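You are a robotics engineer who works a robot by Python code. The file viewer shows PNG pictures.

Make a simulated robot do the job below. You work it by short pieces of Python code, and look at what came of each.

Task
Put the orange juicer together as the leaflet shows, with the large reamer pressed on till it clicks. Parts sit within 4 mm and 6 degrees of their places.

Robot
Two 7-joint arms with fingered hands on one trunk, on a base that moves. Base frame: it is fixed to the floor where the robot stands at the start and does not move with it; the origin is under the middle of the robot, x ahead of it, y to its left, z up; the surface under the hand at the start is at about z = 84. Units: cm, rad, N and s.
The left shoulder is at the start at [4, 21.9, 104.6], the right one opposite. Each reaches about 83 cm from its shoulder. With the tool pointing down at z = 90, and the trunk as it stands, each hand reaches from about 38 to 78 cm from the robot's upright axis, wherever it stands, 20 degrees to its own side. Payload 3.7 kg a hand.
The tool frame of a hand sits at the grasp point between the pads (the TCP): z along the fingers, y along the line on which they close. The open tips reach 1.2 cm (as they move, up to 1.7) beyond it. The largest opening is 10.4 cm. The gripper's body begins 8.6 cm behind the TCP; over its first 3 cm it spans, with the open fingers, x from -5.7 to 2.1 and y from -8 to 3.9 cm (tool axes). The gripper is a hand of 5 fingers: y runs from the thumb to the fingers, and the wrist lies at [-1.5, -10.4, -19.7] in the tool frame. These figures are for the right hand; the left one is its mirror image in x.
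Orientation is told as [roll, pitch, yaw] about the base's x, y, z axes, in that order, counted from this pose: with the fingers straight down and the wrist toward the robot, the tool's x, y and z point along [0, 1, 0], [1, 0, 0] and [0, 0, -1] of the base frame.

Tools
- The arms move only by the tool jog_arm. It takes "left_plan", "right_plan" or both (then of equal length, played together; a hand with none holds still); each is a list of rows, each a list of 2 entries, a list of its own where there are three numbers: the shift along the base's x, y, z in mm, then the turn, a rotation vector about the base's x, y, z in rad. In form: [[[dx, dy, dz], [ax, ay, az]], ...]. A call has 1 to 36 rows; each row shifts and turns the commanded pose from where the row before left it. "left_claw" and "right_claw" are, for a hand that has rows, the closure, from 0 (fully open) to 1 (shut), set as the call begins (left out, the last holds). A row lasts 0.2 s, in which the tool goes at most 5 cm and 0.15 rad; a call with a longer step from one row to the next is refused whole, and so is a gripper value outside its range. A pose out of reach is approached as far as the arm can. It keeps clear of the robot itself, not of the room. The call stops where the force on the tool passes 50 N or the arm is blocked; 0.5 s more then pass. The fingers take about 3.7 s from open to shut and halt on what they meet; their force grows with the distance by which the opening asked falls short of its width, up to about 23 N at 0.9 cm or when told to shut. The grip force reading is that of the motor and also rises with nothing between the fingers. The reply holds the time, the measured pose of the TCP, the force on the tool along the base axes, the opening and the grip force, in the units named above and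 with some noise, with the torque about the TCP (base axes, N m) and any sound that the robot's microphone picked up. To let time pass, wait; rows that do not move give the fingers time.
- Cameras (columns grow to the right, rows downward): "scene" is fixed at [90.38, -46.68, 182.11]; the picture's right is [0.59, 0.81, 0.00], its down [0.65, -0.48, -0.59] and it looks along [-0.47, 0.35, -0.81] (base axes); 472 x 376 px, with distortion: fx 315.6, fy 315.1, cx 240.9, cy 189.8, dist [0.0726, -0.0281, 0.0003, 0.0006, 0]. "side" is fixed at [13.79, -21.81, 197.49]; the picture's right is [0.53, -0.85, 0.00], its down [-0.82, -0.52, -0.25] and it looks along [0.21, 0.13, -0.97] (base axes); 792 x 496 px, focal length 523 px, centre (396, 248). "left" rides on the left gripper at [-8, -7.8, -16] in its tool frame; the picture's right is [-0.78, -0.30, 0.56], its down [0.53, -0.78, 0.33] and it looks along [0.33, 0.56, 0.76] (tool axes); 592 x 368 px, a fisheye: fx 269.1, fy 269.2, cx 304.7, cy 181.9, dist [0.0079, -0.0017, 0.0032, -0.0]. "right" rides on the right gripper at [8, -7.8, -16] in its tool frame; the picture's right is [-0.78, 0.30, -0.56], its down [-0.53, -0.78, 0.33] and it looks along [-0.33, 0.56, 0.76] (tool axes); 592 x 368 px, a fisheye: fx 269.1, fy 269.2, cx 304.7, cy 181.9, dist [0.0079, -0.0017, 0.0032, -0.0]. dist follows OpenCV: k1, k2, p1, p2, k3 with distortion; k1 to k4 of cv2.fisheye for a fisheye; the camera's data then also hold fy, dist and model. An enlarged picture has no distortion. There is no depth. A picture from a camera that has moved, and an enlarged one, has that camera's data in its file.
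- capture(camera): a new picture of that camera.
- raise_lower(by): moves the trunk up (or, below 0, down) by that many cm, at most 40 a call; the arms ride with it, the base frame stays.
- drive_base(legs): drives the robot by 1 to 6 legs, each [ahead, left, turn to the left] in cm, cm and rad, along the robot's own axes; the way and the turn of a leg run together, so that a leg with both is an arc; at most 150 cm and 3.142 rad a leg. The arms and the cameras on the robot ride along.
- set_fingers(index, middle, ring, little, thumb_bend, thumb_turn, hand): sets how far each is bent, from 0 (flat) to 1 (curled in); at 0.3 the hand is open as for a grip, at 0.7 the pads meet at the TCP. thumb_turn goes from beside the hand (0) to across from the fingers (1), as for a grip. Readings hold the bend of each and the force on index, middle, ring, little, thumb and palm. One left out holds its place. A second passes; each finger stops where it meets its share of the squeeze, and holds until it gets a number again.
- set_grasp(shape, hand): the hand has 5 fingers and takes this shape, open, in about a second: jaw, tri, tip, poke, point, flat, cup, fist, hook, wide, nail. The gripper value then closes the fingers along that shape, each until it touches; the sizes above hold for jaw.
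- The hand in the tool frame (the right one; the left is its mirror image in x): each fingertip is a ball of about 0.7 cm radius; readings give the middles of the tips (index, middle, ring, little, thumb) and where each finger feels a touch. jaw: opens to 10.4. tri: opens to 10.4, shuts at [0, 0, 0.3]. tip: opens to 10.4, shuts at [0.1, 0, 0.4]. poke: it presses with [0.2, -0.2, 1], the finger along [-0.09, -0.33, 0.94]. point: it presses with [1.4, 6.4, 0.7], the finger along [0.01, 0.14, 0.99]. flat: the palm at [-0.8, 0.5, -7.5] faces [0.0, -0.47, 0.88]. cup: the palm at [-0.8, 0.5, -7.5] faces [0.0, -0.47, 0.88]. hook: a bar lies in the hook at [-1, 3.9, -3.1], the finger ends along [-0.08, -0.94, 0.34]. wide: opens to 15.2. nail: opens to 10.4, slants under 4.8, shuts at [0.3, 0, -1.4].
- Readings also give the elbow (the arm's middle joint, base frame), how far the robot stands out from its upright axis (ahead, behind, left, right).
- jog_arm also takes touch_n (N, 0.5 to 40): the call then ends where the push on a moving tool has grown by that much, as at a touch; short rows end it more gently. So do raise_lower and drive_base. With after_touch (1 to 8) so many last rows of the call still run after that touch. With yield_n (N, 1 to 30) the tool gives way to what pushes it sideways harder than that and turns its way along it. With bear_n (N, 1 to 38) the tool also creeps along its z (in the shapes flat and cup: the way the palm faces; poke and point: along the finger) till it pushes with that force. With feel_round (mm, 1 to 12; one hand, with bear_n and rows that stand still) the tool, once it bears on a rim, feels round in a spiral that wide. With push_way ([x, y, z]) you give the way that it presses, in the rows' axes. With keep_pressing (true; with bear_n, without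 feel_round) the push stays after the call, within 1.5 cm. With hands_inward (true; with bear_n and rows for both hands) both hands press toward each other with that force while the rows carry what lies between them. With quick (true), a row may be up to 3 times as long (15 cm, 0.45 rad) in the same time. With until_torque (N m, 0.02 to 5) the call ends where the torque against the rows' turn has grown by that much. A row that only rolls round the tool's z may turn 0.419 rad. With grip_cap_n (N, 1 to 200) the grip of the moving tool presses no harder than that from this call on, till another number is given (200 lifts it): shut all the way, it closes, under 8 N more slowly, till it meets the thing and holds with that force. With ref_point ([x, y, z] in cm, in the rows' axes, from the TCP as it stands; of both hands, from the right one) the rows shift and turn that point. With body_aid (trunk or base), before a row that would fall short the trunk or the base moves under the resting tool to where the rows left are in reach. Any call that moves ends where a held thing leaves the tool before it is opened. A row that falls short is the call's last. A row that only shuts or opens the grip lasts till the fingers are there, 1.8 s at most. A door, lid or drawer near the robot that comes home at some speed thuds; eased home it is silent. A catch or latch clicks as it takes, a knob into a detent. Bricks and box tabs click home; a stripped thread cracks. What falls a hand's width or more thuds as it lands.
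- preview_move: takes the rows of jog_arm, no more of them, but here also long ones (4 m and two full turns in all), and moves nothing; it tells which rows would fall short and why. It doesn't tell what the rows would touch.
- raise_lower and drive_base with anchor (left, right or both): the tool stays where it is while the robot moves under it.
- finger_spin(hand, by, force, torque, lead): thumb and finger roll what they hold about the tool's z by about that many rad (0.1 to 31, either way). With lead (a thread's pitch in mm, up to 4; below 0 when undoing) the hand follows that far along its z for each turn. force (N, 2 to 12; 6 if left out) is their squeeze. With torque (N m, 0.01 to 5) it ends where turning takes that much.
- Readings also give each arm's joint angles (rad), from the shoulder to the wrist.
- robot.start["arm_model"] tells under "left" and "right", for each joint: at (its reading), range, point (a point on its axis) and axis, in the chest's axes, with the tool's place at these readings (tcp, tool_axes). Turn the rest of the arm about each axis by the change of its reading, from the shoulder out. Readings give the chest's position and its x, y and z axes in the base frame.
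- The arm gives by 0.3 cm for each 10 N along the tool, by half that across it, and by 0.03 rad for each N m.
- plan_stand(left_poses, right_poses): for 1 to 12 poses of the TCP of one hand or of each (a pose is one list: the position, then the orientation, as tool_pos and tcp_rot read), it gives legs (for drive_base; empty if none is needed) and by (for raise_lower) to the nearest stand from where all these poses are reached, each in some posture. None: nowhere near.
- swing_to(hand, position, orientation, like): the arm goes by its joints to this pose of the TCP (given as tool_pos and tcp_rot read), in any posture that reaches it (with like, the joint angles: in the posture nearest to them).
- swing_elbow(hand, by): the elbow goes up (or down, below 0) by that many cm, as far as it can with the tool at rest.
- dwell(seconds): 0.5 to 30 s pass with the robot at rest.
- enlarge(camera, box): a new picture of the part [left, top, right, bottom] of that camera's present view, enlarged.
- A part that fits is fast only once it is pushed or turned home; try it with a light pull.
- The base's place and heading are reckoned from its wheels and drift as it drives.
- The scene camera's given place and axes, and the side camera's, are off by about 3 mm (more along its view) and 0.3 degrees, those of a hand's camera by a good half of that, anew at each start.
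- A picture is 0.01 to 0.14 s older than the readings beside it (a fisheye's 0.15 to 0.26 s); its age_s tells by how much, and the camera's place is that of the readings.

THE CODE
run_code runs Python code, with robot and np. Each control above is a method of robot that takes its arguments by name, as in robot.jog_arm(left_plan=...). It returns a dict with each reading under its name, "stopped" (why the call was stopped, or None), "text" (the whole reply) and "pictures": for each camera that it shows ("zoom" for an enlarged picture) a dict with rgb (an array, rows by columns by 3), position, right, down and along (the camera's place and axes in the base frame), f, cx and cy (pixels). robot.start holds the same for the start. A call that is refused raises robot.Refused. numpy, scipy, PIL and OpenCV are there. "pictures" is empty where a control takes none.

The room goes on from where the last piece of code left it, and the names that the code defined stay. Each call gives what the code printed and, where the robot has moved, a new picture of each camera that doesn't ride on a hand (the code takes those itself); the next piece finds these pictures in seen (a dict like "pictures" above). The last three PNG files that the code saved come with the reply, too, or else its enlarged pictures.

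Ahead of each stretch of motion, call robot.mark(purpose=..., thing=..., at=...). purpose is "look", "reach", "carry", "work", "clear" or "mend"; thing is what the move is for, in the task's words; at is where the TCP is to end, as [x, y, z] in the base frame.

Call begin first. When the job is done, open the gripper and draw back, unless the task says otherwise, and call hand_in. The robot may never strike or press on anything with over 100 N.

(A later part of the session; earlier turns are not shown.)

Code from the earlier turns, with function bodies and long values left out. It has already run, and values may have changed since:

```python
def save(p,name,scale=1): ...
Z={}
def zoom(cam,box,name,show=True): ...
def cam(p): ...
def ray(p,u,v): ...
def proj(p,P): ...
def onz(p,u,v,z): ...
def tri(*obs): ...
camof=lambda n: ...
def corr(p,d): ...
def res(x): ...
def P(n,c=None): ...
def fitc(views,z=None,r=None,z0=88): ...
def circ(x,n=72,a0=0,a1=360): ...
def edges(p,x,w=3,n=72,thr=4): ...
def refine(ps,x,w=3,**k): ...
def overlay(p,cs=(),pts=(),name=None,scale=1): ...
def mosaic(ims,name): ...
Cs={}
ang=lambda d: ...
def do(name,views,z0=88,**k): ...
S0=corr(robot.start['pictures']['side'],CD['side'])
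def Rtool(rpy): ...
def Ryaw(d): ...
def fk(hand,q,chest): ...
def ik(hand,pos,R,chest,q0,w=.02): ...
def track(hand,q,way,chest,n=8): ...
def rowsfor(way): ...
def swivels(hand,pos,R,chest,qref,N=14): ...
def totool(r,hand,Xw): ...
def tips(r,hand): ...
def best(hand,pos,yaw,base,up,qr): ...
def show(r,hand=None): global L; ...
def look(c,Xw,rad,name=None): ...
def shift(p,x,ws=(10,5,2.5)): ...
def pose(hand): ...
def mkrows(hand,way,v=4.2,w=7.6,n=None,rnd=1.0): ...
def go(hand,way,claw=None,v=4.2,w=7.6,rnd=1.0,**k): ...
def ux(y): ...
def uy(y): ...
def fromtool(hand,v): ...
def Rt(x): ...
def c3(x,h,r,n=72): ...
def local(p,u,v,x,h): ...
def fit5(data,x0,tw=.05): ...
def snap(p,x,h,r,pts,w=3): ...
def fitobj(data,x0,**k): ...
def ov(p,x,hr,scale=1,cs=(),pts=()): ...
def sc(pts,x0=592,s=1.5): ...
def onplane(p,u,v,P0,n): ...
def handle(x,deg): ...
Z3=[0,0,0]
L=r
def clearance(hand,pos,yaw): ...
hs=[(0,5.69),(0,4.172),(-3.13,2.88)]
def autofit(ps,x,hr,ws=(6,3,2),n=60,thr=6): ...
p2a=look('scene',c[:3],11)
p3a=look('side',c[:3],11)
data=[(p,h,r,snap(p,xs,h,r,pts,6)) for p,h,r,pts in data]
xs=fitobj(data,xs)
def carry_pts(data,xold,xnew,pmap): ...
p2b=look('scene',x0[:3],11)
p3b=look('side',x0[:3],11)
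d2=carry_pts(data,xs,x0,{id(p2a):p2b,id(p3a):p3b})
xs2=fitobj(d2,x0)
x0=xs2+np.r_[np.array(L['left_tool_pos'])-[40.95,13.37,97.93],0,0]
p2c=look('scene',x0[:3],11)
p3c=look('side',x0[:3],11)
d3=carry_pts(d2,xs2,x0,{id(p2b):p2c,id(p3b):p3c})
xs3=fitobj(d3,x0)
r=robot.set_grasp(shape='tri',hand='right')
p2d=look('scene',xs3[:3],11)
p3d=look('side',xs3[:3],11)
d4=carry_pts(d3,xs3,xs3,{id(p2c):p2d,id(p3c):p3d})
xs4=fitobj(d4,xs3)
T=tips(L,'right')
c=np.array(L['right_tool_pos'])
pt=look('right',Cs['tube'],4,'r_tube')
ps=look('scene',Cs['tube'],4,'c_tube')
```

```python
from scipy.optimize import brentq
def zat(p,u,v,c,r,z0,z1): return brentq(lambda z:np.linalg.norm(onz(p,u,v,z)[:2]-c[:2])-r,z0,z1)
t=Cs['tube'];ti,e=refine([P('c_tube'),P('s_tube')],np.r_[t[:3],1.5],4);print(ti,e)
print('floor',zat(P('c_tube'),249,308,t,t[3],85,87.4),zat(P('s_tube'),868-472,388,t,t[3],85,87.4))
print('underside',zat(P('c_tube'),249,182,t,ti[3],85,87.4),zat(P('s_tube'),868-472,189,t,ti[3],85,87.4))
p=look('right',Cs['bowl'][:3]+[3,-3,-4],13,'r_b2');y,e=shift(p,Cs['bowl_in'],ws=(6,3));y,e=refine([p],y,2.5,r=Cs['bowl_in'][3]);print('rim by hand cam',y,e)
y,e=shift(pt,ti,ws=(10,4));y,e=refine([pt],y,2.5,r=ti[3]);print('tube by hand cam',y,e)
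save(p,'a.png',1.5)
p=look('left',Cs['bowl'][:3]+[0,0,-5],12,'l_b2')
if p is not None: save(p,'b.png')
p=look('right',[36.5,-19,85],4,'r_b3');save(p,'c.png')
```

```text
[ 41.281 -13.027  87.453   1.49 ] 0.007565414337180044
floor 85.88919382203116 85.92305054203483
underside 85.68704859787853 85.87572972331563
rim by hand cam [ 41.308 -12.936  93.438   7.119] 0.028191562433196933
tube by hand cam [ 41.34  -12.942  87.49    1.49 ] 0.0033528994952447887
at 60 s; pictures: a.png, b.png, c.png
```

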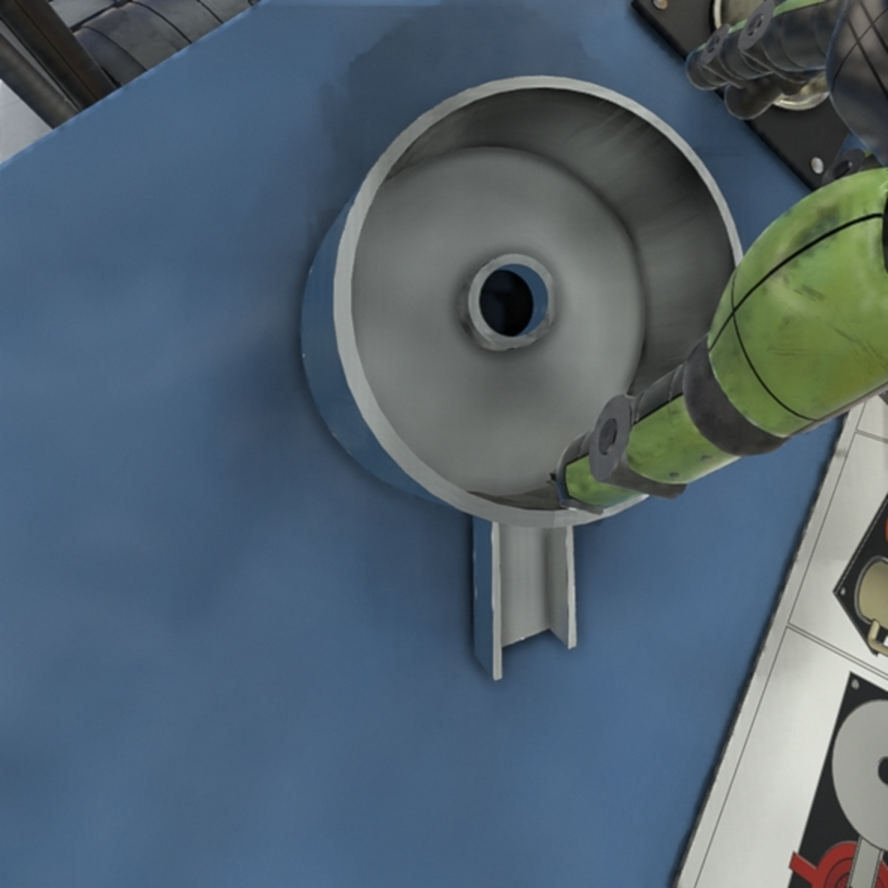

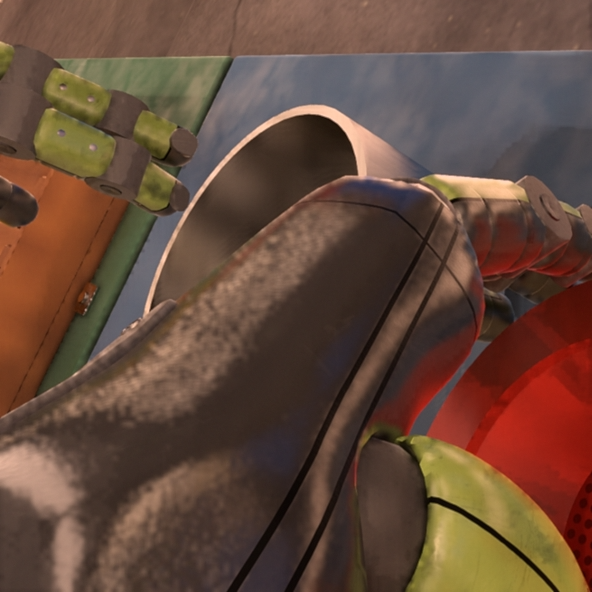

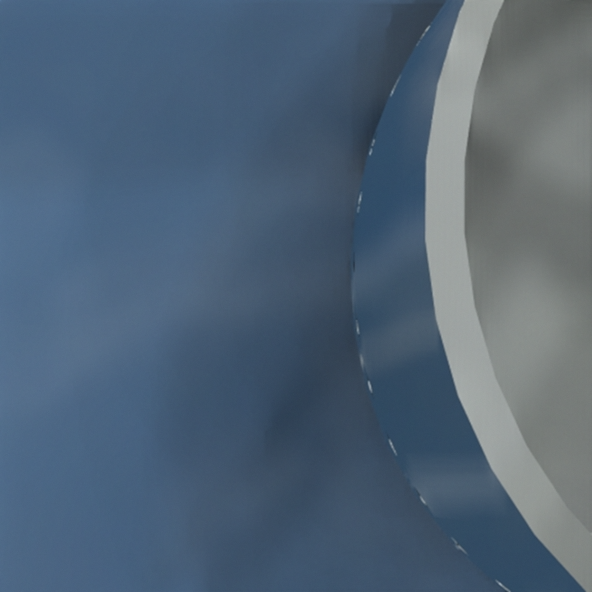

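```python
robot.mark(purpose='clear',thing='strainer',at=[41,49,112])
p0=pose('left')
go('left',[[p0[0],p0[1],108,p0[3]],[41.2,17,112,p0[3]],[41,49,112,p0[3]]])
p2=look('scene',xs4[:3]-[0,0,3],11);p3=look('side',xs4[:3]-[0,0,3],11)
xs5=autofit([p2,p3],xs4,[(0,4.172)],ws=(4,2))
y,e=refine([p2,p3],np.r_[xs4[:3],4.172],3);print(y,e)
a=np.radians(186.7);tp=[y[:3]+[9*np.cos(a),9*np.sin(a),.3]]
hp=handle(np.r_[Cs['mug'][:3],0,0],-83.3)
mosaic([overlay(p3,[y],tp+hp),overlay(p2,[y],tp+hp,scale=1.3)],'a.png')
```

```text
t 63.6 stopped None
   left_tool_pos: [40.86, 49.0, 112.06]
   left_tcp_rot: [-0.002, 0.0, -2.212]
   left_contact_force: [-1.0, -0.3, 0.2]
   left_torque: [0.0, 0.0, 0.0]
   left_grip_width: 12.68
   left_finger_force: 0.1
   left_shape: fingers
   left_bend: [0.26, 0.2, 0.2, 0.12, 0.07, 1.0]
   left_finger forces: [0.1, 0.1, 0.1, 0.1, 0.0, 0.0]
   left_fingertips: [[-0.78, 6.66, -0.18], [1.11, 7.63, -0.01], [2.9, 7.25, -0.47], [4.25, 7.05, -2.87], [1.54, -7.3, -0.67]]
   left_joint angles: [2.215, 0.934, -2.34, 1.052, -0.66, 2.007, 0.89]
   left_elbow: [19.35, 50.44, 131.2]
   left joints allow a turn about the tool's z of: [0.175, -1.92]
   robot x, y, heading: [4.15, 1.34, 0.122]
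   chest position: [4.42, 1.44, 120.28]
centre [41.97  12.373 96.914] tilt [0.302 0.028] 0.009
[41.967 12.371 96.918  4.178] 0.017101831992388662
at 64 s; pictures: scene, side, a.png
```

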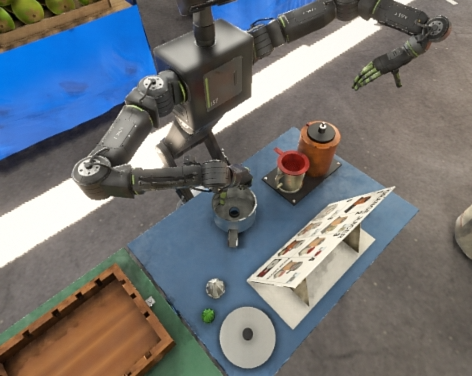

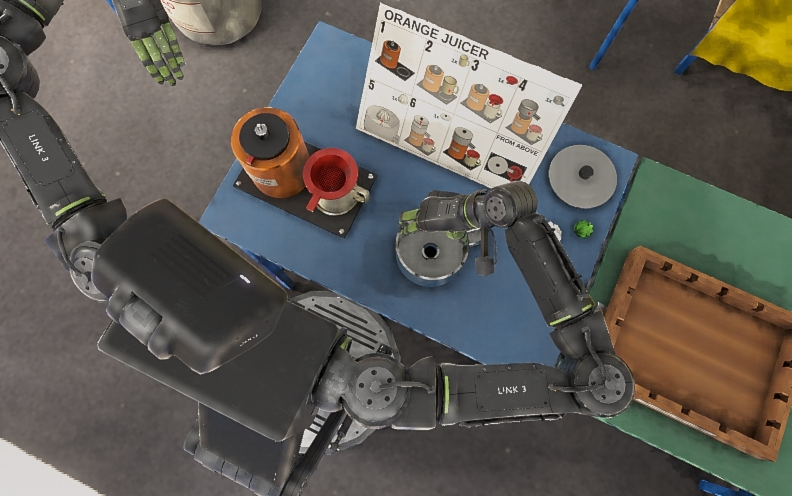

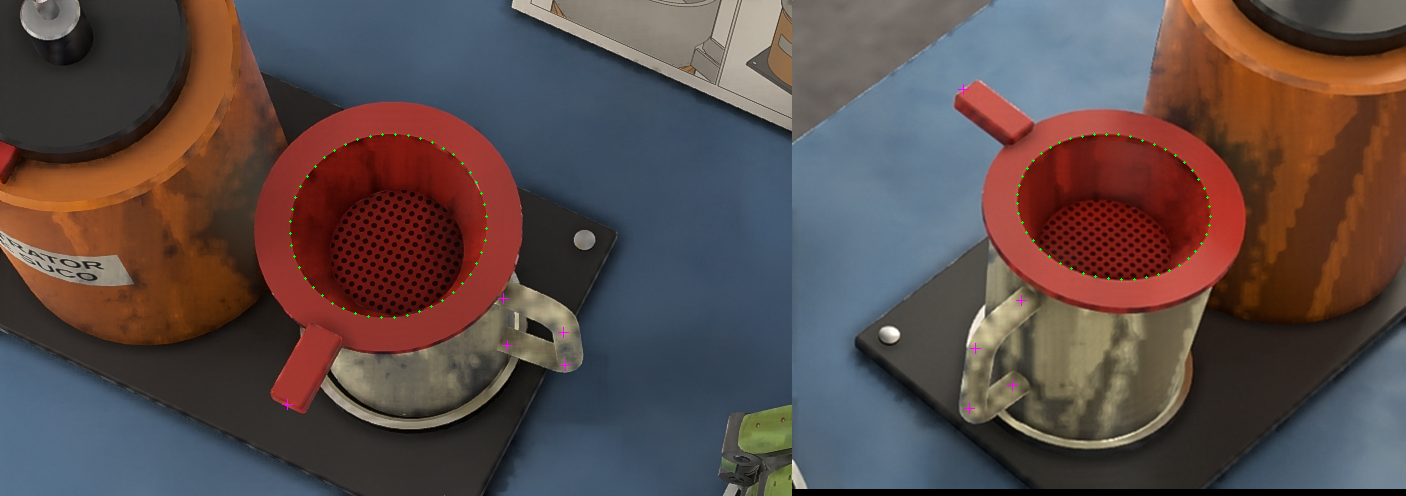

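```python
Cs['str_fin']=y
p=look('side',Cs['tube'],5);y,e=shift(p,ti,ws=(8,3));print('tube now',y,e)
g=np.array([41.31,-12.98]);yb=125
pv=robot.preview_move(right_plan=rowsfor([(L['right_tool_pos'],110),([*g,87.5],yb),([*g,111],yb-10),([40.1,26.3,111],yb-45),([40.1,26.3,104.4],yb-45)]));print(pv['text'])
robot.mark(purpose='reach',thing='bowl',at=[*g,87.5])
if np.linalg.norm(y[:2]-ti[:2])<.2 and 'every row' in pv['text']:
    go('right',[[*g,95,yb],[*g,89,yb]],claw=.45,v=1.1,w=3,rnd=.8)
p=look('right',Cs['tube'],8);p2=look('scene',Cs['tube'][:3]+[0,0,3],11);p3=look('side',Cs['tube'][:3]+[0,0,3],10)
T=tips(L,'right');print(T)
mosaic([overlay(p,[ti],T),overlay(p2,[ti],T,scale=1.5)],'a.png');mosaic([overlay(p3,[ti],T)],'b.png')
```

```text
tube now [ 41.275 -13.009  87.453   1.49 ] 0.005660456615807742
every row is in reach
right fingertips at the last pose, as now bent (base frame): [[40.1, 32.1, 104.0], [41.8, 31.9, 103.9], [42.4, 25.1, 109.8], [43.5, 24.8, 110.4], [39.0, 20.4, 104.2]]
t 69.6 stopped None
   right_tool_pos: [41.28, -13.12, 89.0]
   right_tcp_rot: [0.004, 0.005, 2.177]
   right_contact_force: [-0.2, -0.1, 0.5]
   right_torque: [0.0, -0.01, 0.0]
   right_grip_width: 5.65
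   right_finger_force: 0.0
   right_shape: tri
   right_bend: [0.48, 0.48, 0.95, 0.96, 0.49, 1.0]
   right_finger forces: [0.0, 0.1, 0.0, 0.0, 0.0, 0.1]
   right_fingertips: [[0.9, 3.59, 0.39], [-0.8, 3.55, 0.4], [-2.55, -0.63, -5.48], [-3.61, -0.82, -6.17], [-0.05, -3.69, 0.34]]
   right_joint angles: [1.239, 1.031, -1.534, 1.888, 1.963, -1.197, -1.36]
   right_elbow: [31.12, -43.71, 114.55]
   right joints allow a turn about the tool's z of: [3.316, -2.443]
   robot x, y, heading: [4.15, 1.34, 0.122]
   chest position: [4.55, 1.49, 120.32]
[[ 38.495 -10.685  88.596]
 [ 39.915  -9.749  88.579]
 [ 43.737 -12.15   94.473]
 [ 44.717 -11.698  95.16 ]
 [ 43.423 -16.126  88.678]]
at 70 s; pictures: scene, side, a.png, b.png
```

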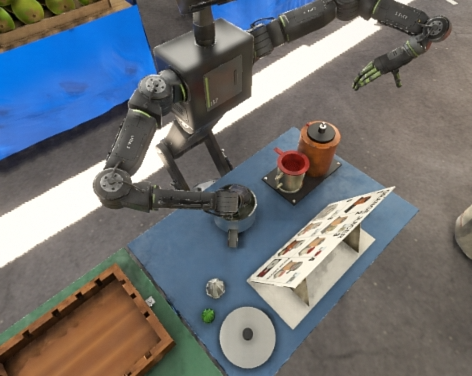

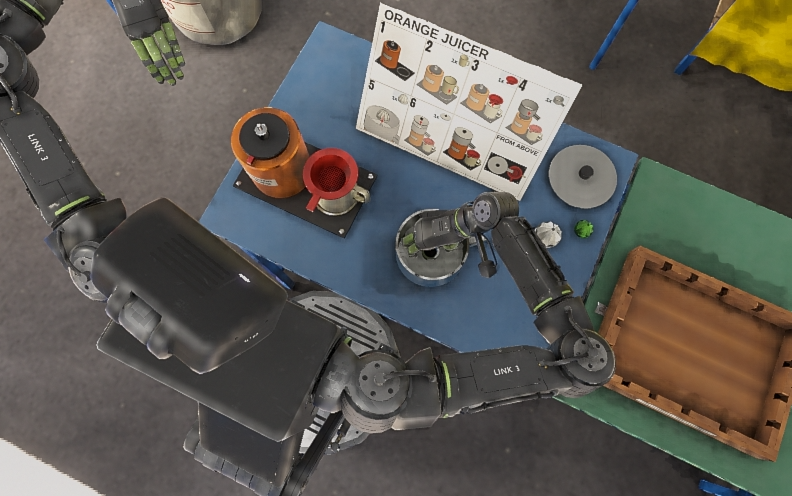

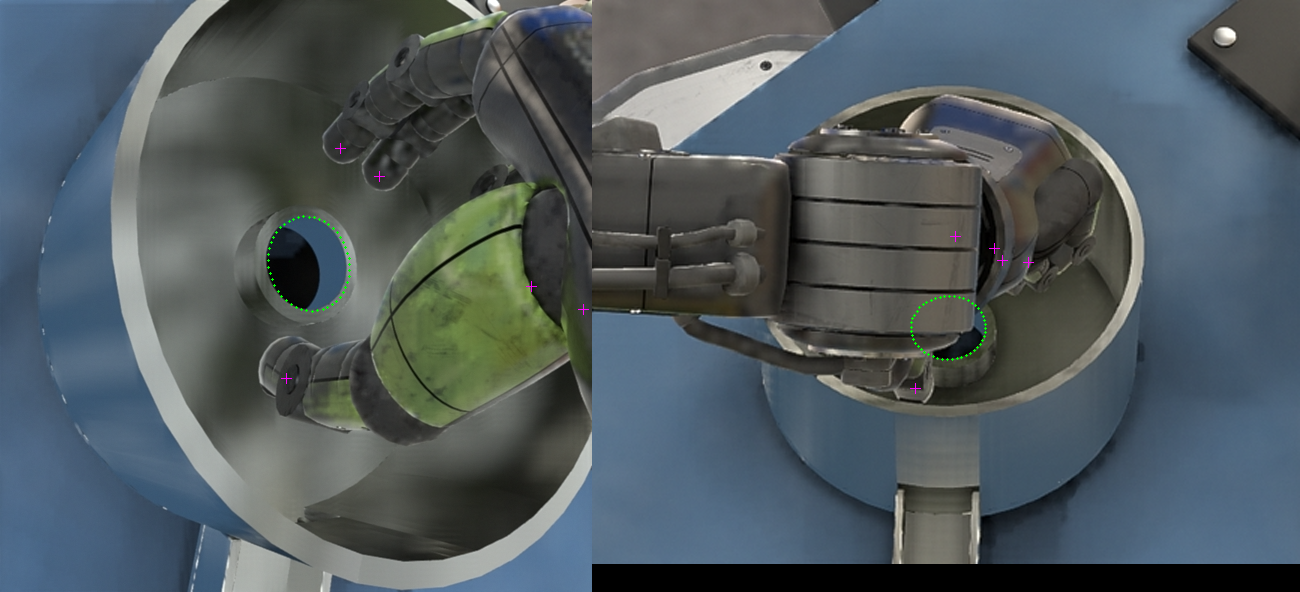

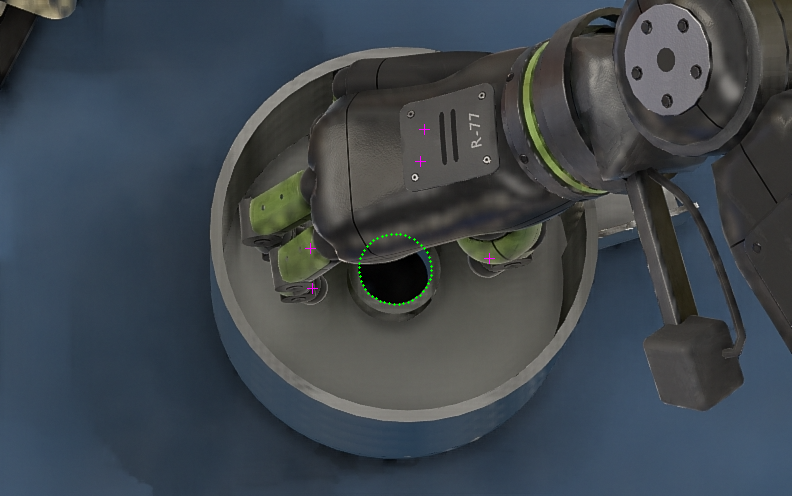

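```python
y,e=shift(p,ti,ws=(6,3));y,e=refine([p],y,2,r=ti[3]);print('tube by hand cam',y,e)
r=robot.jog_arm(right_plan=[[[.2,.6,-5],Z3],[[.1,.5,-5],Z3],[[0,0,-4],Z3],[[0,0,-3],Z3],[[0,0,-1.5],Z3]],touch_n=3);show(r,'right')
if r['stopped'] is None or L['right_tool_pos'][2]<87.4:
    r=robot.jog_arm(right_plan=[[Z3,Z3]]*4,right_claw=.8);show(r,'right')
p=look('right',Cs['tube'],8);p2=look('scene',Cs['tube'][:3]+[0,0,3],11)
T=tips(L,'right');print(T)
mosaic([overlay(p,[ti,Cs['bowl']],T),overlay(p2,[Cs['bowl']],T,scale=1.5)],'a.png')
```

```text
tube by hand cam [ 41.251 -12.932  87.16    1.49 ] 0.007980482633030887
t 70.9 stopped None
   right_tool_pos: [41.27, -13.05, 87.31]
   right_tcp_rot: [0.007, 0.007, 2.179]
   right_contact_force: [-0.5, -1.0, -0.1]
   right_torque: [0.02, -0.02, 0.02]
   right_grip_width: 5.65
   right_finger_force: 0.1
   right_shape: tri
   right_bend: [0.48, 0.48, 0.95, 0.96, 0.49, 1.0]
   right_finger forces: [0.1, 0.0, 0.0, 0.1, 0.1, 0.1]
   right_fingertips: [[0.9, 3.59, 0.39], [-0.8, 3.55, 0.4], [-2.55, -0.63, -5.48], [-3.61, -0.82, -6.17], [-0.05, -3.69, 0.34]]
   right_joint angles: [1.203, 1.012, -1.545, 1.862, 1.941, -1.171, -1.381]
   right_elbow: [30.94, -43.38, 113.8]
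   right joints allow a turn about the tool's z of: [3.316, -2.443]
   robot x, y, heading: [4.15, 1.34, 0.122]
   chest position: [4.55, 1.49, 120.32]
t 72.8 stopped None
   right_tool_pos: [41.21, -12.99, 87.14]
   right_tcp_rot: [0.006, 0.005, 2.179]
   right_contact_force: [0.2, -0.5, -0.1]
   right_mean force: [0.28, -0.26, 0.24]
   right_torque: [0.04, -0.01, 0.0]
   right_grip_width: 2.73
   right_finger_force: 18.0
   right_shape: tri
   right_bend: [0.59, 0.6, 1.0, 1.0, 0.57, 1.0]
   right_finger forces: [10.2, 10.1, 0.1, 0.0, 18.6, 0.1]
   right_fingertips: [[0.99, 2.14, 0.39], [-0.92, 2.06, 0.42], [-2.53, -0.67, -6.42], [-3.6, -0.71, -7.02], [0.0, -2.3, 0.3]]
   right_touch: [[0.78, 1.7, 0.42], [-0.79, 1.68, 0.38], -, -, [-0.1, -1.87, 0.34]]
   right_joint angles: [1.201, 1.012, -1.545, 1.862, 1.941, -1.168, -1.382]
   right_elbow: [31.17, -43.37, 113.7]
   right joints allow a turn about the tool's z of: [3.316, -2.443]
   robot x, y, heading: [4.15, 1.34, 0.122]
   chest position: [4.56, 1.48, 120.32]
[[ 39.174 -11.802  86.745]
 [ 40.787 -10.777  86.704]
 [ 43.682 -12.046  93.548]
 [ 44.585 -11.463  94.142]
 [ 42.524 -14.88   86.852]]
at 73 s; pictures: scene, side, a.png
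```

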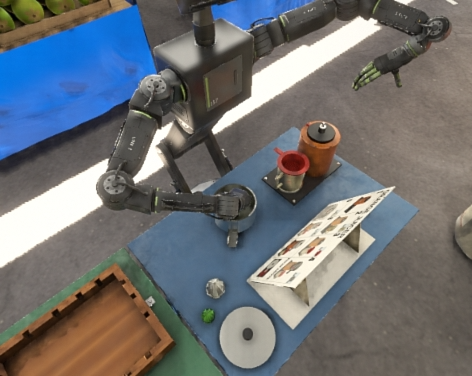

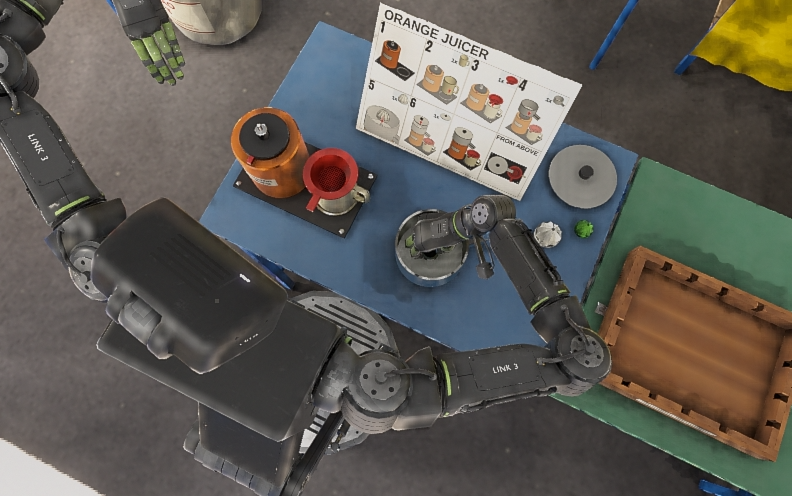

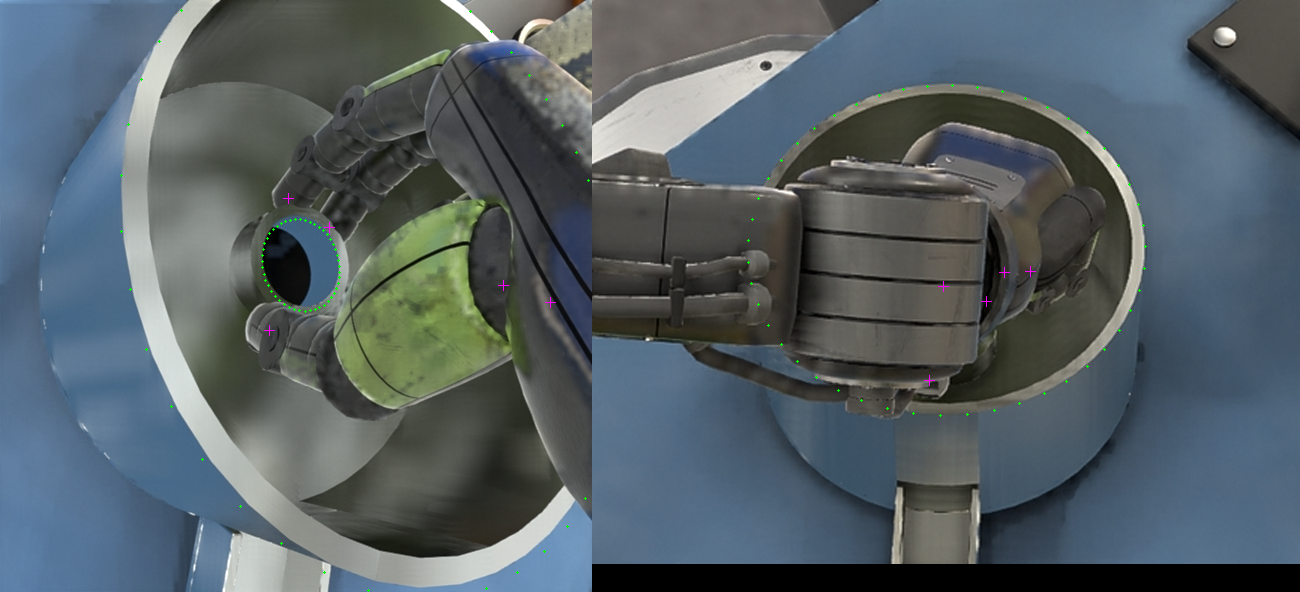

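```python
robot.mark(purpose='carry',thing='bowl',at=[40.1,26.3,104.2])
r=robot.jog_arm(right_plan=[[[0,0,d],Z3] for d in (2,4,6,7,6,4)]);show(r,'right')
xb=np.r_[fromtool('right',[0,0,-6.3]),0,0];hb=[(0,7.583),(0,7.119),(-5.98,1.49)]
p=look('right',L['right_tool_pos'],8);p2=look('scene',xb[:3]-[0,0,3],12);p3=look('side',xb[:3]-[0,0,3],10)
xb=autofit([p2,p3],xb,hb[:2],ws=(3,2))
mosaic([ov(p,xb,hb),ov(p2,xb,hb,1.5)],'a.png');mosaic([ov(p3,xb,hb)],'b.png')
```

```text
t 74.3 stopped None
   right_tool_pos: [41.17, -12.92, 89.9]
   right_tcp_rot: [0.006, 0.007, 2.177]
   right_contact_force: [0.5, -0.4, -2.4]
   right_torque: [0.01, 0.02, -0.04]
   right_grip_width: 2.69
   right_finger_force: 15.8
   right_shape: tri
   right_bend: [0.59, 0.59, 1.0, 1.0, 0.58, 1.0]
   right_finger forces: [8.6, 9.4, 0.1, 0.0, 14.6, 0.0]
   right_fingertips: [[0.99, 2.14, 0.39], [-0.93, 2.07, 0.43], [-2.54, -0.42, -6.53], [-3.71, -0.63, -7.08], [-0.06, -2.46, 0.28]]
   right_touch: [[0.7, 1.68, 0.39], [-0.57, 1.66, 0.38], -, -, [-0.03, -1.98, 0.32]]
   right_joint angles: [1.243, 1.035, -1.51, 1.901, 1.969, -1.218, -1.34]
   right_elbow: [30.84, -43.88, 114.7]
   right joints allow a turn about the tool's z of: [3.316, -2.443]
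   robot x, y, heading: [4.15, 1.34, 0.122]
   chest position: [4.57, 1.48, 120.32]
centre [ 41.246 -13.022  96.227] tilt [-0.724 -0.024] 0.018
at 74 s; pictures: scene, side, a.png, b.png
```

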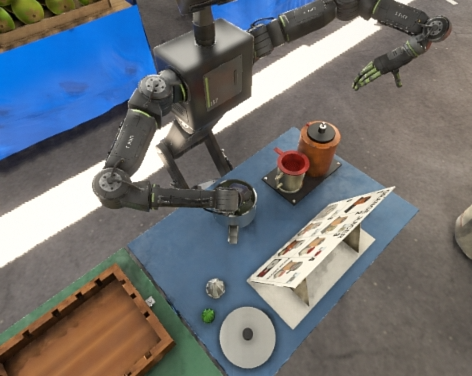

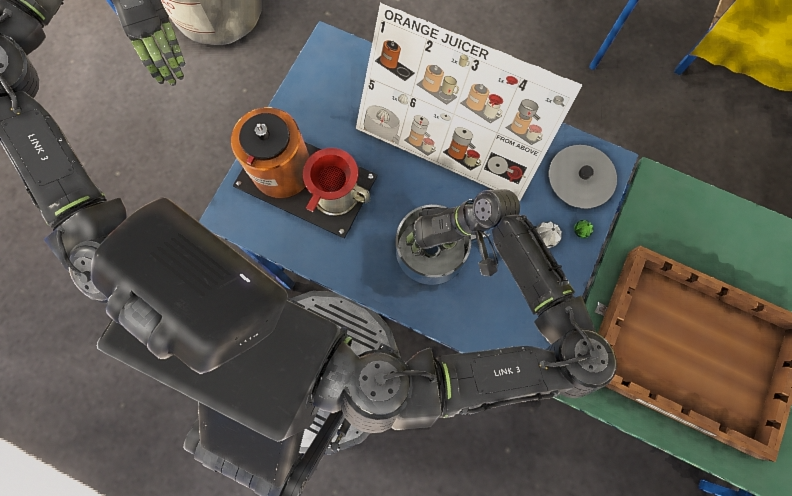

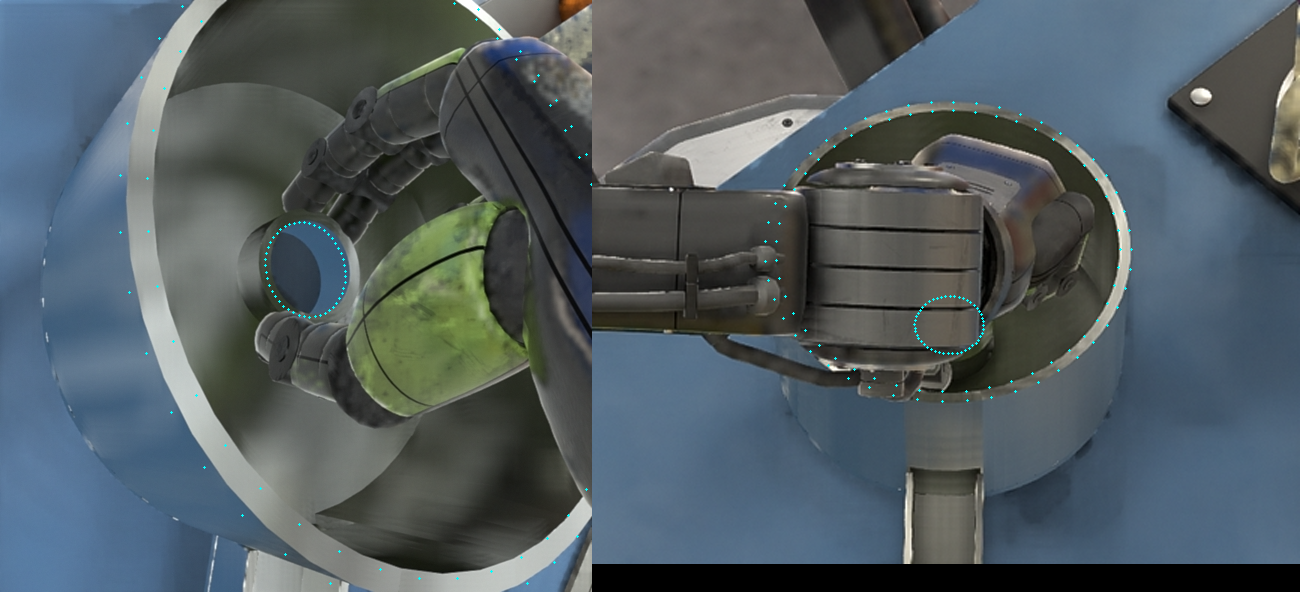

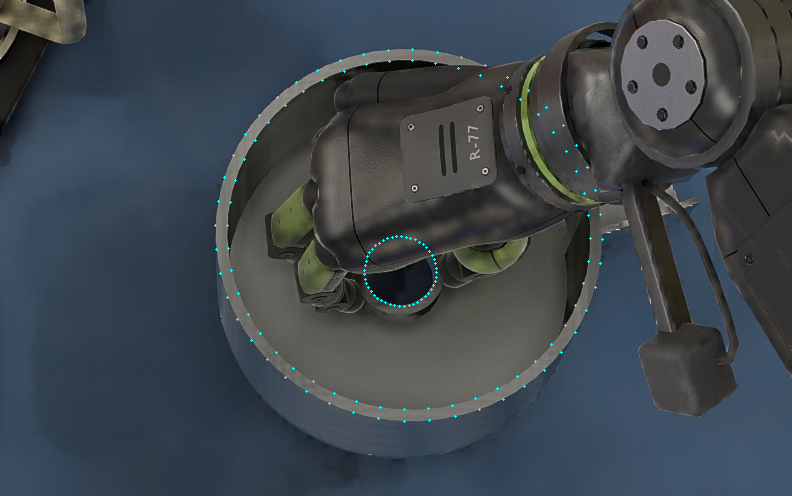

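```python
AX=np.array([40.09,26.32]);yw=80
ob=totool(L,'right',xb[:3]+Rt(xb)@[0,0,-7.5]);print(ob)
g=AX-ob[0]*ux(yw)-ob[1]*uy(yw)
go('right',[[41.2,-12.5,100,121],[41,2,111.3,103],[*g,111.3,yw],[*g,108.2,yw]],v=2.8,w=5,rnd=1.3)
xb=np.r_[fromtool('right',[0,-.1,-6.3]),0,0]
p=look('right',L['right_tool_pos'],8);p2=look('scene',xb[:3]-[0,2,4],13);p3=look('side',xb[:3]-[0,2,4],11)
xb=autofit([p2,p3],xb,hb[:2],ws=(4,3,2))
mosaic([ov(p,xb,hb),ov(p2,xb,hb,1.5)],'a.png');mosaic([ov(p3,xb,hb,cs=[Cs['shaft']])],'b.png')
```

```text
[ 0.04  -0.198  1.174]
t 80.1 stopped None
   right_tool_pos: [40.29, 26.51, 108.28]
   right_tcp_rot: [0.005, 0.004, 1.402]
   right_contact_force: [0.2, -0.6, -2.2]
   right_torque: [-0.01, -0.02, -0.02]
   right_grip_width: 2.8
   right_finger_force: 17.8
   right_shape: tri
   right_bend: [0.59, 0.6, 1.0, 1.0, 0.57, 1.0]
   right_finger forces: [8.9, 9.1, 0.0, 0.0, 14.6, 0.0]
   right_fingertips: [[0.99, 2.14, 0.39], [-0.93, 2.07, 0.43], [-2.54, -0.42, -6.53], [-3.71, -0.63, -7.08], [-0.06, -2.46, 0.28]]
   right_touch: [[0.71, 1.64, 0.39], [-0.64, 1.73, 0.44], -, -, [0.01, -1.95, 0.24]]
   right_joint angles: [1.845, -0.014, -1.616, 1.548, 1.644, -0.913, 0.346]
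   right_elbow: [40.87, -13.68, 129.0]
   right joints allow a turn about the tool's z of: [1.222, -1.222]
   robot x, y, heading: [4.15, 1.34, 0.122]
   chest position: [4.65, 1.81, 120.34]
centre [ 40.242  26.345 114.478] tilt [-0.433 -0.031] 0.014
at 80 s; pictures: scene, side, a.png, b.png
```

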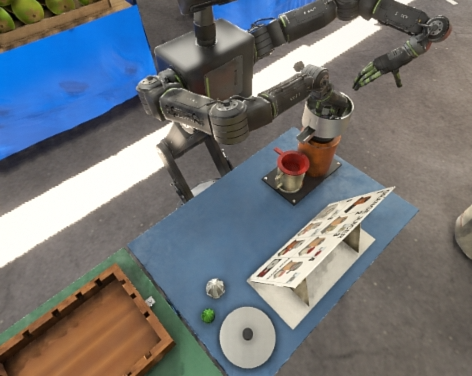

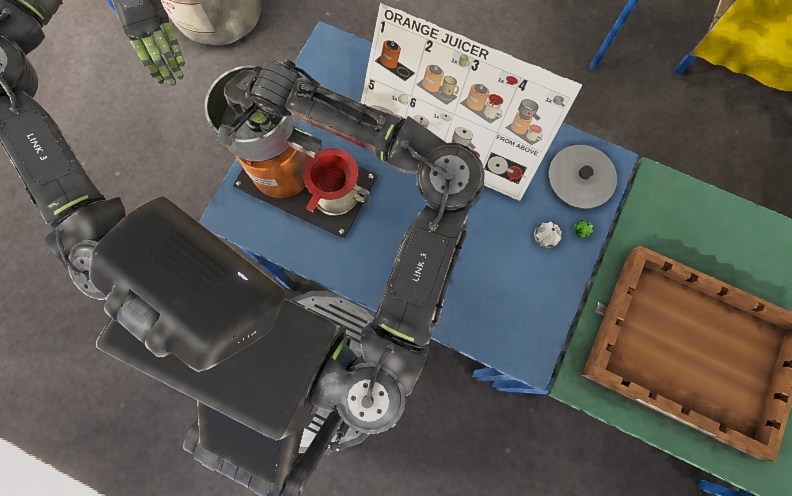

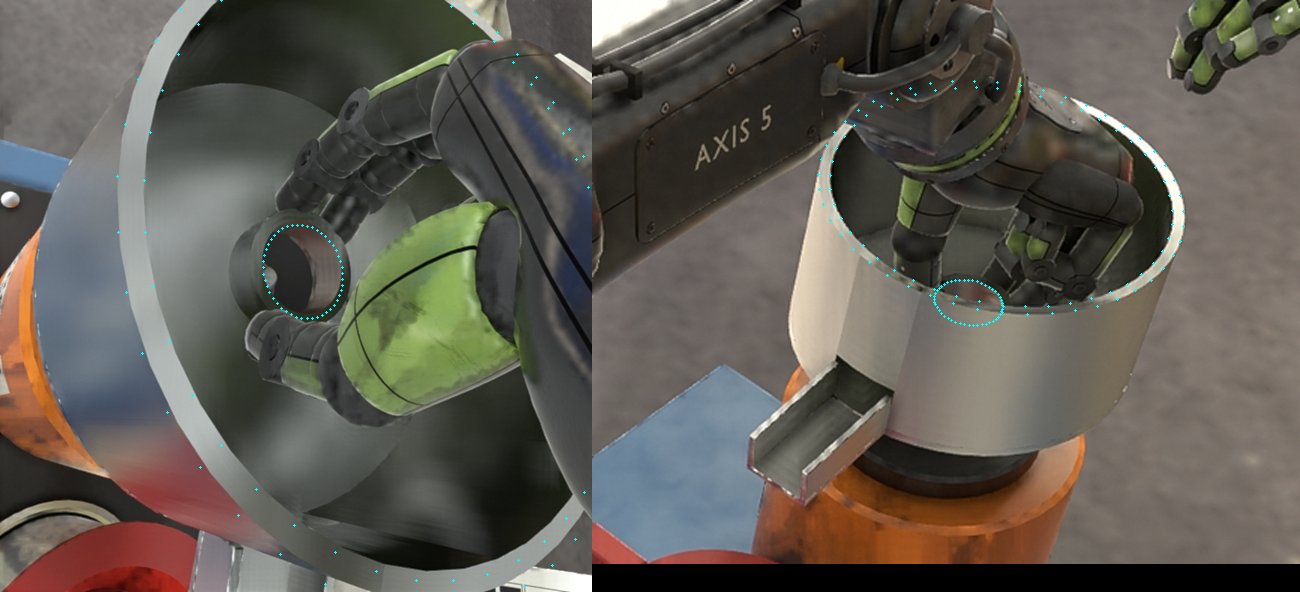

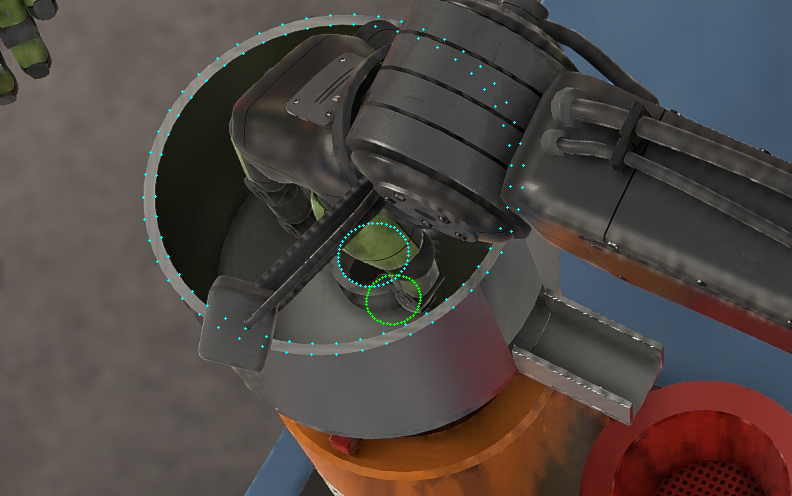

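```python
a=tri((p3,631,403),(p2,*sc([(750,436)])[0]));b=tri((p3,663,346),(p2,*sc([(803,471)])[0]));print(a,b)
cb=xb[:3]+Rt(xb)@[0,0,-6.7];print(cb,'spout',ang((a[0]+b[0])/2-cb))
q=look('right',Cs['pin'][:3]+[0,0,1.5],3)
y,e=shift(q,np.r_[xb[:3]+Rt(xb)@[0,0,-5.98],1.49],ws=(10,4));y,e=refine([q],y,2.5,r=1.49);print('tube by hand cam',y,e)
mosaic([overlay(q,[y,Cs['pin']])],'a.png')
```

```text
(array([ 40.53,  13.2 , 108.22]), [0.05, 0.05]) (array([ 43.39,  13.55, 108.25]), [0.03, 0.03])
[ 40.245  26.295 107.778] spout -82.44063276831028
tube by hand cam [ 40.228  26.463 108.403   1.49 ] 0.003919754123025816
at 80 s; pictures: a.png
```

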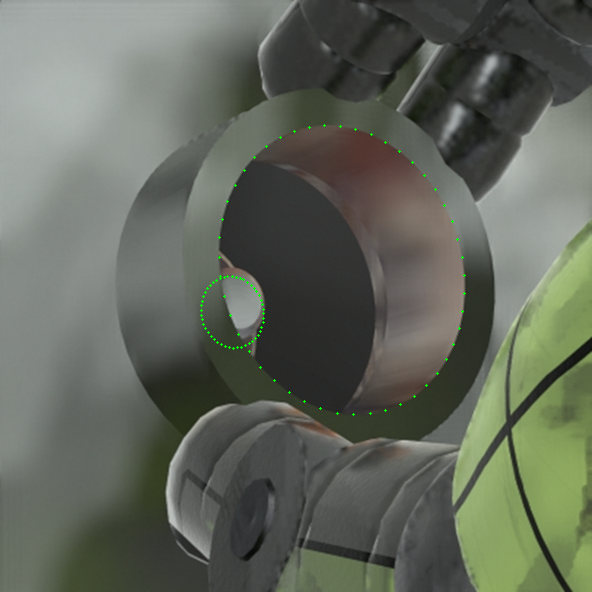

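```python
rows=[[[-.8,.1,-4],[0,0,-.008]],[[-.7,.1,-5],[0,0,-.007]]]+[[[0,0,-d],Z3] for d in (5,5,5,4,4,3,3,2,2,2,2)]
pz=np.array(L['right_tool_pos'])
r=robot.jog_arm(right_plan=rows,touch_n=4);show(r,'right')
xb=xb+np.r_[np.array(L['right_tool_pos'])-pz,0,0]
p=look('right',L['right_tool_pos'],8);p2=look('scene',xb[:3]-[0,2,4],13);p3=look('side',xb[:3]-[0,2,4],11)
xb=autofit([p2,p3],xb,hb[:2],ws=(4,3,2))
mosaic([ov(p,xb,hb),ov(p2,xb,hb,1.5)],'a.png');mosaic([ov(p3,xb,hb,cs=[Cs['shaft']])],'b.png')
```

```text
t 83.4 stopped stopped in row 13 (right hand): the force on the tool changed by as much as was asked; the commanded pose now lies on the row's line, as far along as the tool got
   right_tool_pos: [40.04, 26.54, 104.04]
   right_tcp_rot: [0.007, 0.005, 1.383]
   right_contact_force: [2.6, -0.3, -1.5]
   right_torque: [0.01, 0.01, -0.01]
   right_grip_width: 2.83
   right_finger_force: 18.4
   right_shape: tri
   right_bend: [0.6, 0.6, 1.0, 1.0, 0.57, 1.0]
   right_finger forces: [10.1, 10.3, 0.0, 0.0, 17.5, 0.0]
   right_fingertips: [[0.87, 2.09, 0.38], [-1.02, 2.02, 0.42], [-2.54, -0.42, -6.53], [-3.71, -0.63, -7.08], [-0.06, -2.46, 0.28]]
   right_touch: [[0.64, 1.72, 0.43], [-0.7, 1.66, 0.4], -, -, [0.05, -1.83, 0.29]]
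   right_joint angles: [1.796, -0.024, -1.691, 1.581, 1.552, -0.843, 0.421]
   right_elbow: [41.17, -13.36, 127.31]
   right joints allow a turn about the tool's z of: [1.222, -1.396]
   robot x, y, heading: [4.15, 1.34, 0.122]
   chest position: [4.66, 1.83, 120.35]
   stopped in row 13 (right hand): the force on the tool changed by as much as was asked; the commanded pose now lies on the row's line, as far along as the tool got
centre [ 40.052  26.343 110.394] tilt [0.117 0.249] 0.02
at 83 s; pictures: scene, side, a.png, b.png
```

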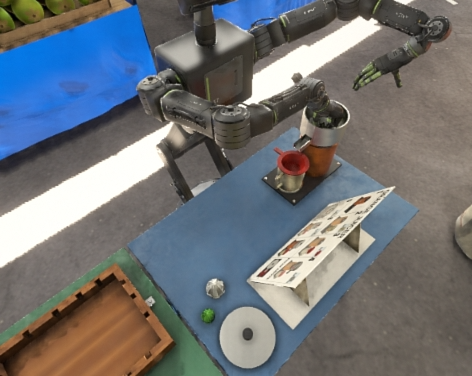

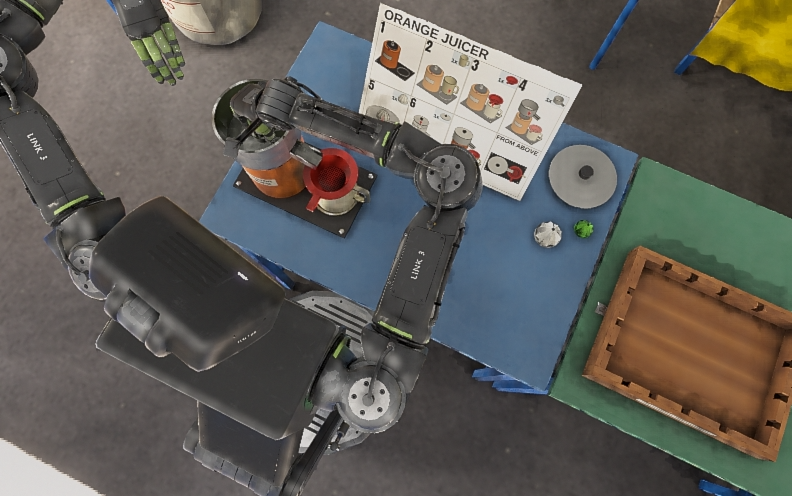

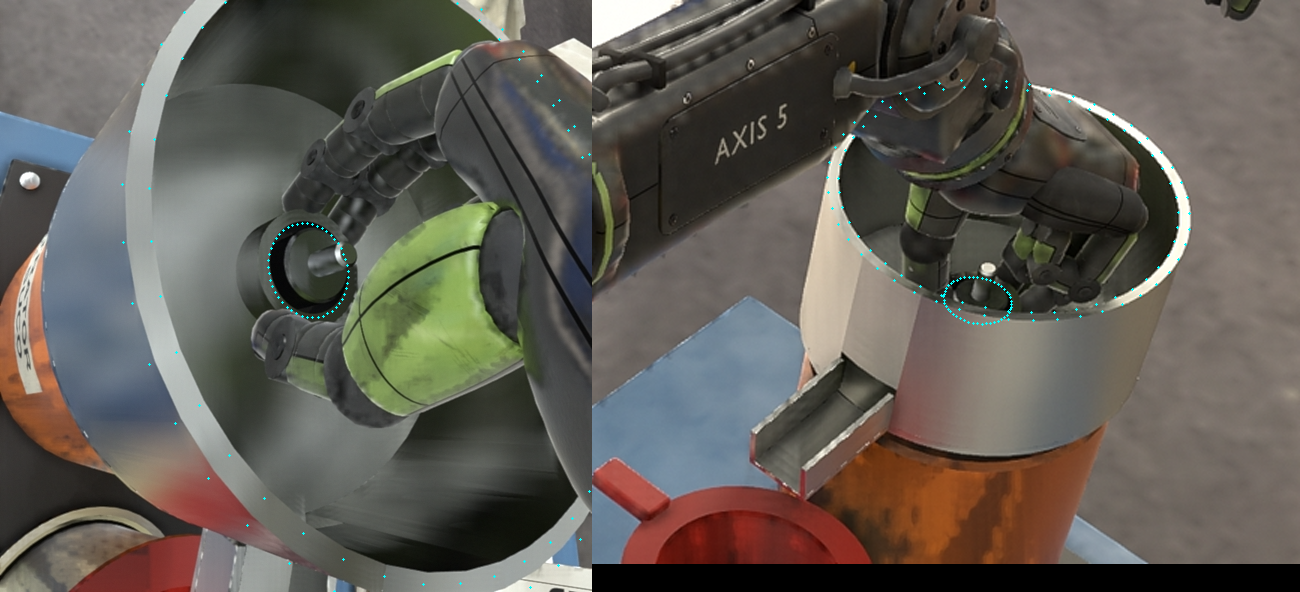

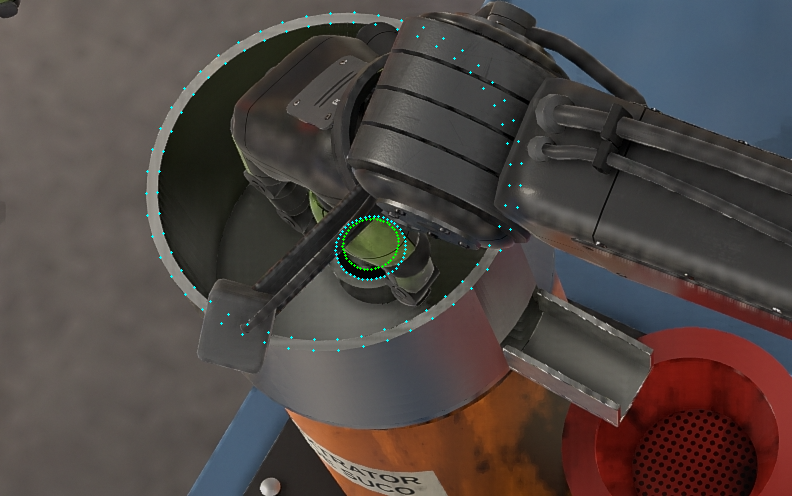

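```python
q=look('right',Cs['pin'][:3],3);Z['r_pin1']=q;Lpin=L
robot.mark(purpose='clear',thing='bowl',at=[40.1,26.5,113.5])
r=robot.jog_arm(right_plan=[[[.3,0,0],Z3],[[.3,0,0],Z3],[Z3,Z3]],right_claw=.48);show(r,'right')
p2=look('scene',xb[:3]-[0,2,4],13);p3=look('side',xb[:3]-[0,2,4],11)
xb=autofit([p2,p3],xb,hb[:2],ws=(4,3,2))
p4=look('side',[60.5,-35,85],8,'s_ream');p5=look('scene',[60.5,-35,85],8,'c_ream')
mosaic([overlay(p4,[[59.2,-32.99,84.1,2.87]],[[59.22,-33,88.88]]),overlay(p5,[[59.2,-32.99,84.1,2.87]],[[59.22,-33,88.88]])],'a.png')
mosaic([overlay(q,[Cs['pin'],Cs['shaft']]),ov(p2,xb,hb,1.5)],'b.png')
print('green',onz(S0,584,229,85.5))
```

```text
t 85.0 stopped None
   right_tool_pos: [40.24, 26.51, 104.07]
   right_tcp_rot: [0.007, 0.005, 1.383]
   right_contact_force: [-0.4, 0.2, -1.3]
   right_torque: [0.01, 0.03, 0.0]
   right_grip_width: 5.49
   right_finger_force: 0.1
   right_shape: tri
   right_bend: [0.49, 0.49, 0.95, 0.96, 0.49, 1.0]
   right_finger forces: [0.1, 0.1, 0.0, 0.0, 0.0, 0.0]
   right_fingertips: [[0.94, 3.42, 0.39], [-0.96, 3.52, 0.4], [-2.53, -0.73, -5.47], [-3.5, -0.86, -6.15], [-0.01, -3.6, 0.33]]
   right_joint angles: [1.794, -0.023, -1.691, 1.578, 1.553, -0.843, 0.415]
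   right_elbow: [41.17, -13.36, 127.31]
   right joints allow a turn about the tool's z of: [1.222, -1.396]
   robot x, y, heading: [4.15, 1.34, 0.122]
   chest position: [4.63, 1.81, 120.36]
centre [ 40.025  26.329 110.377] tilt [0.102 0.151] 0.017
green [ 64.379 -39.151  85.5  ]
at 85 s; pictures: scene, side, a.png, b.png
```

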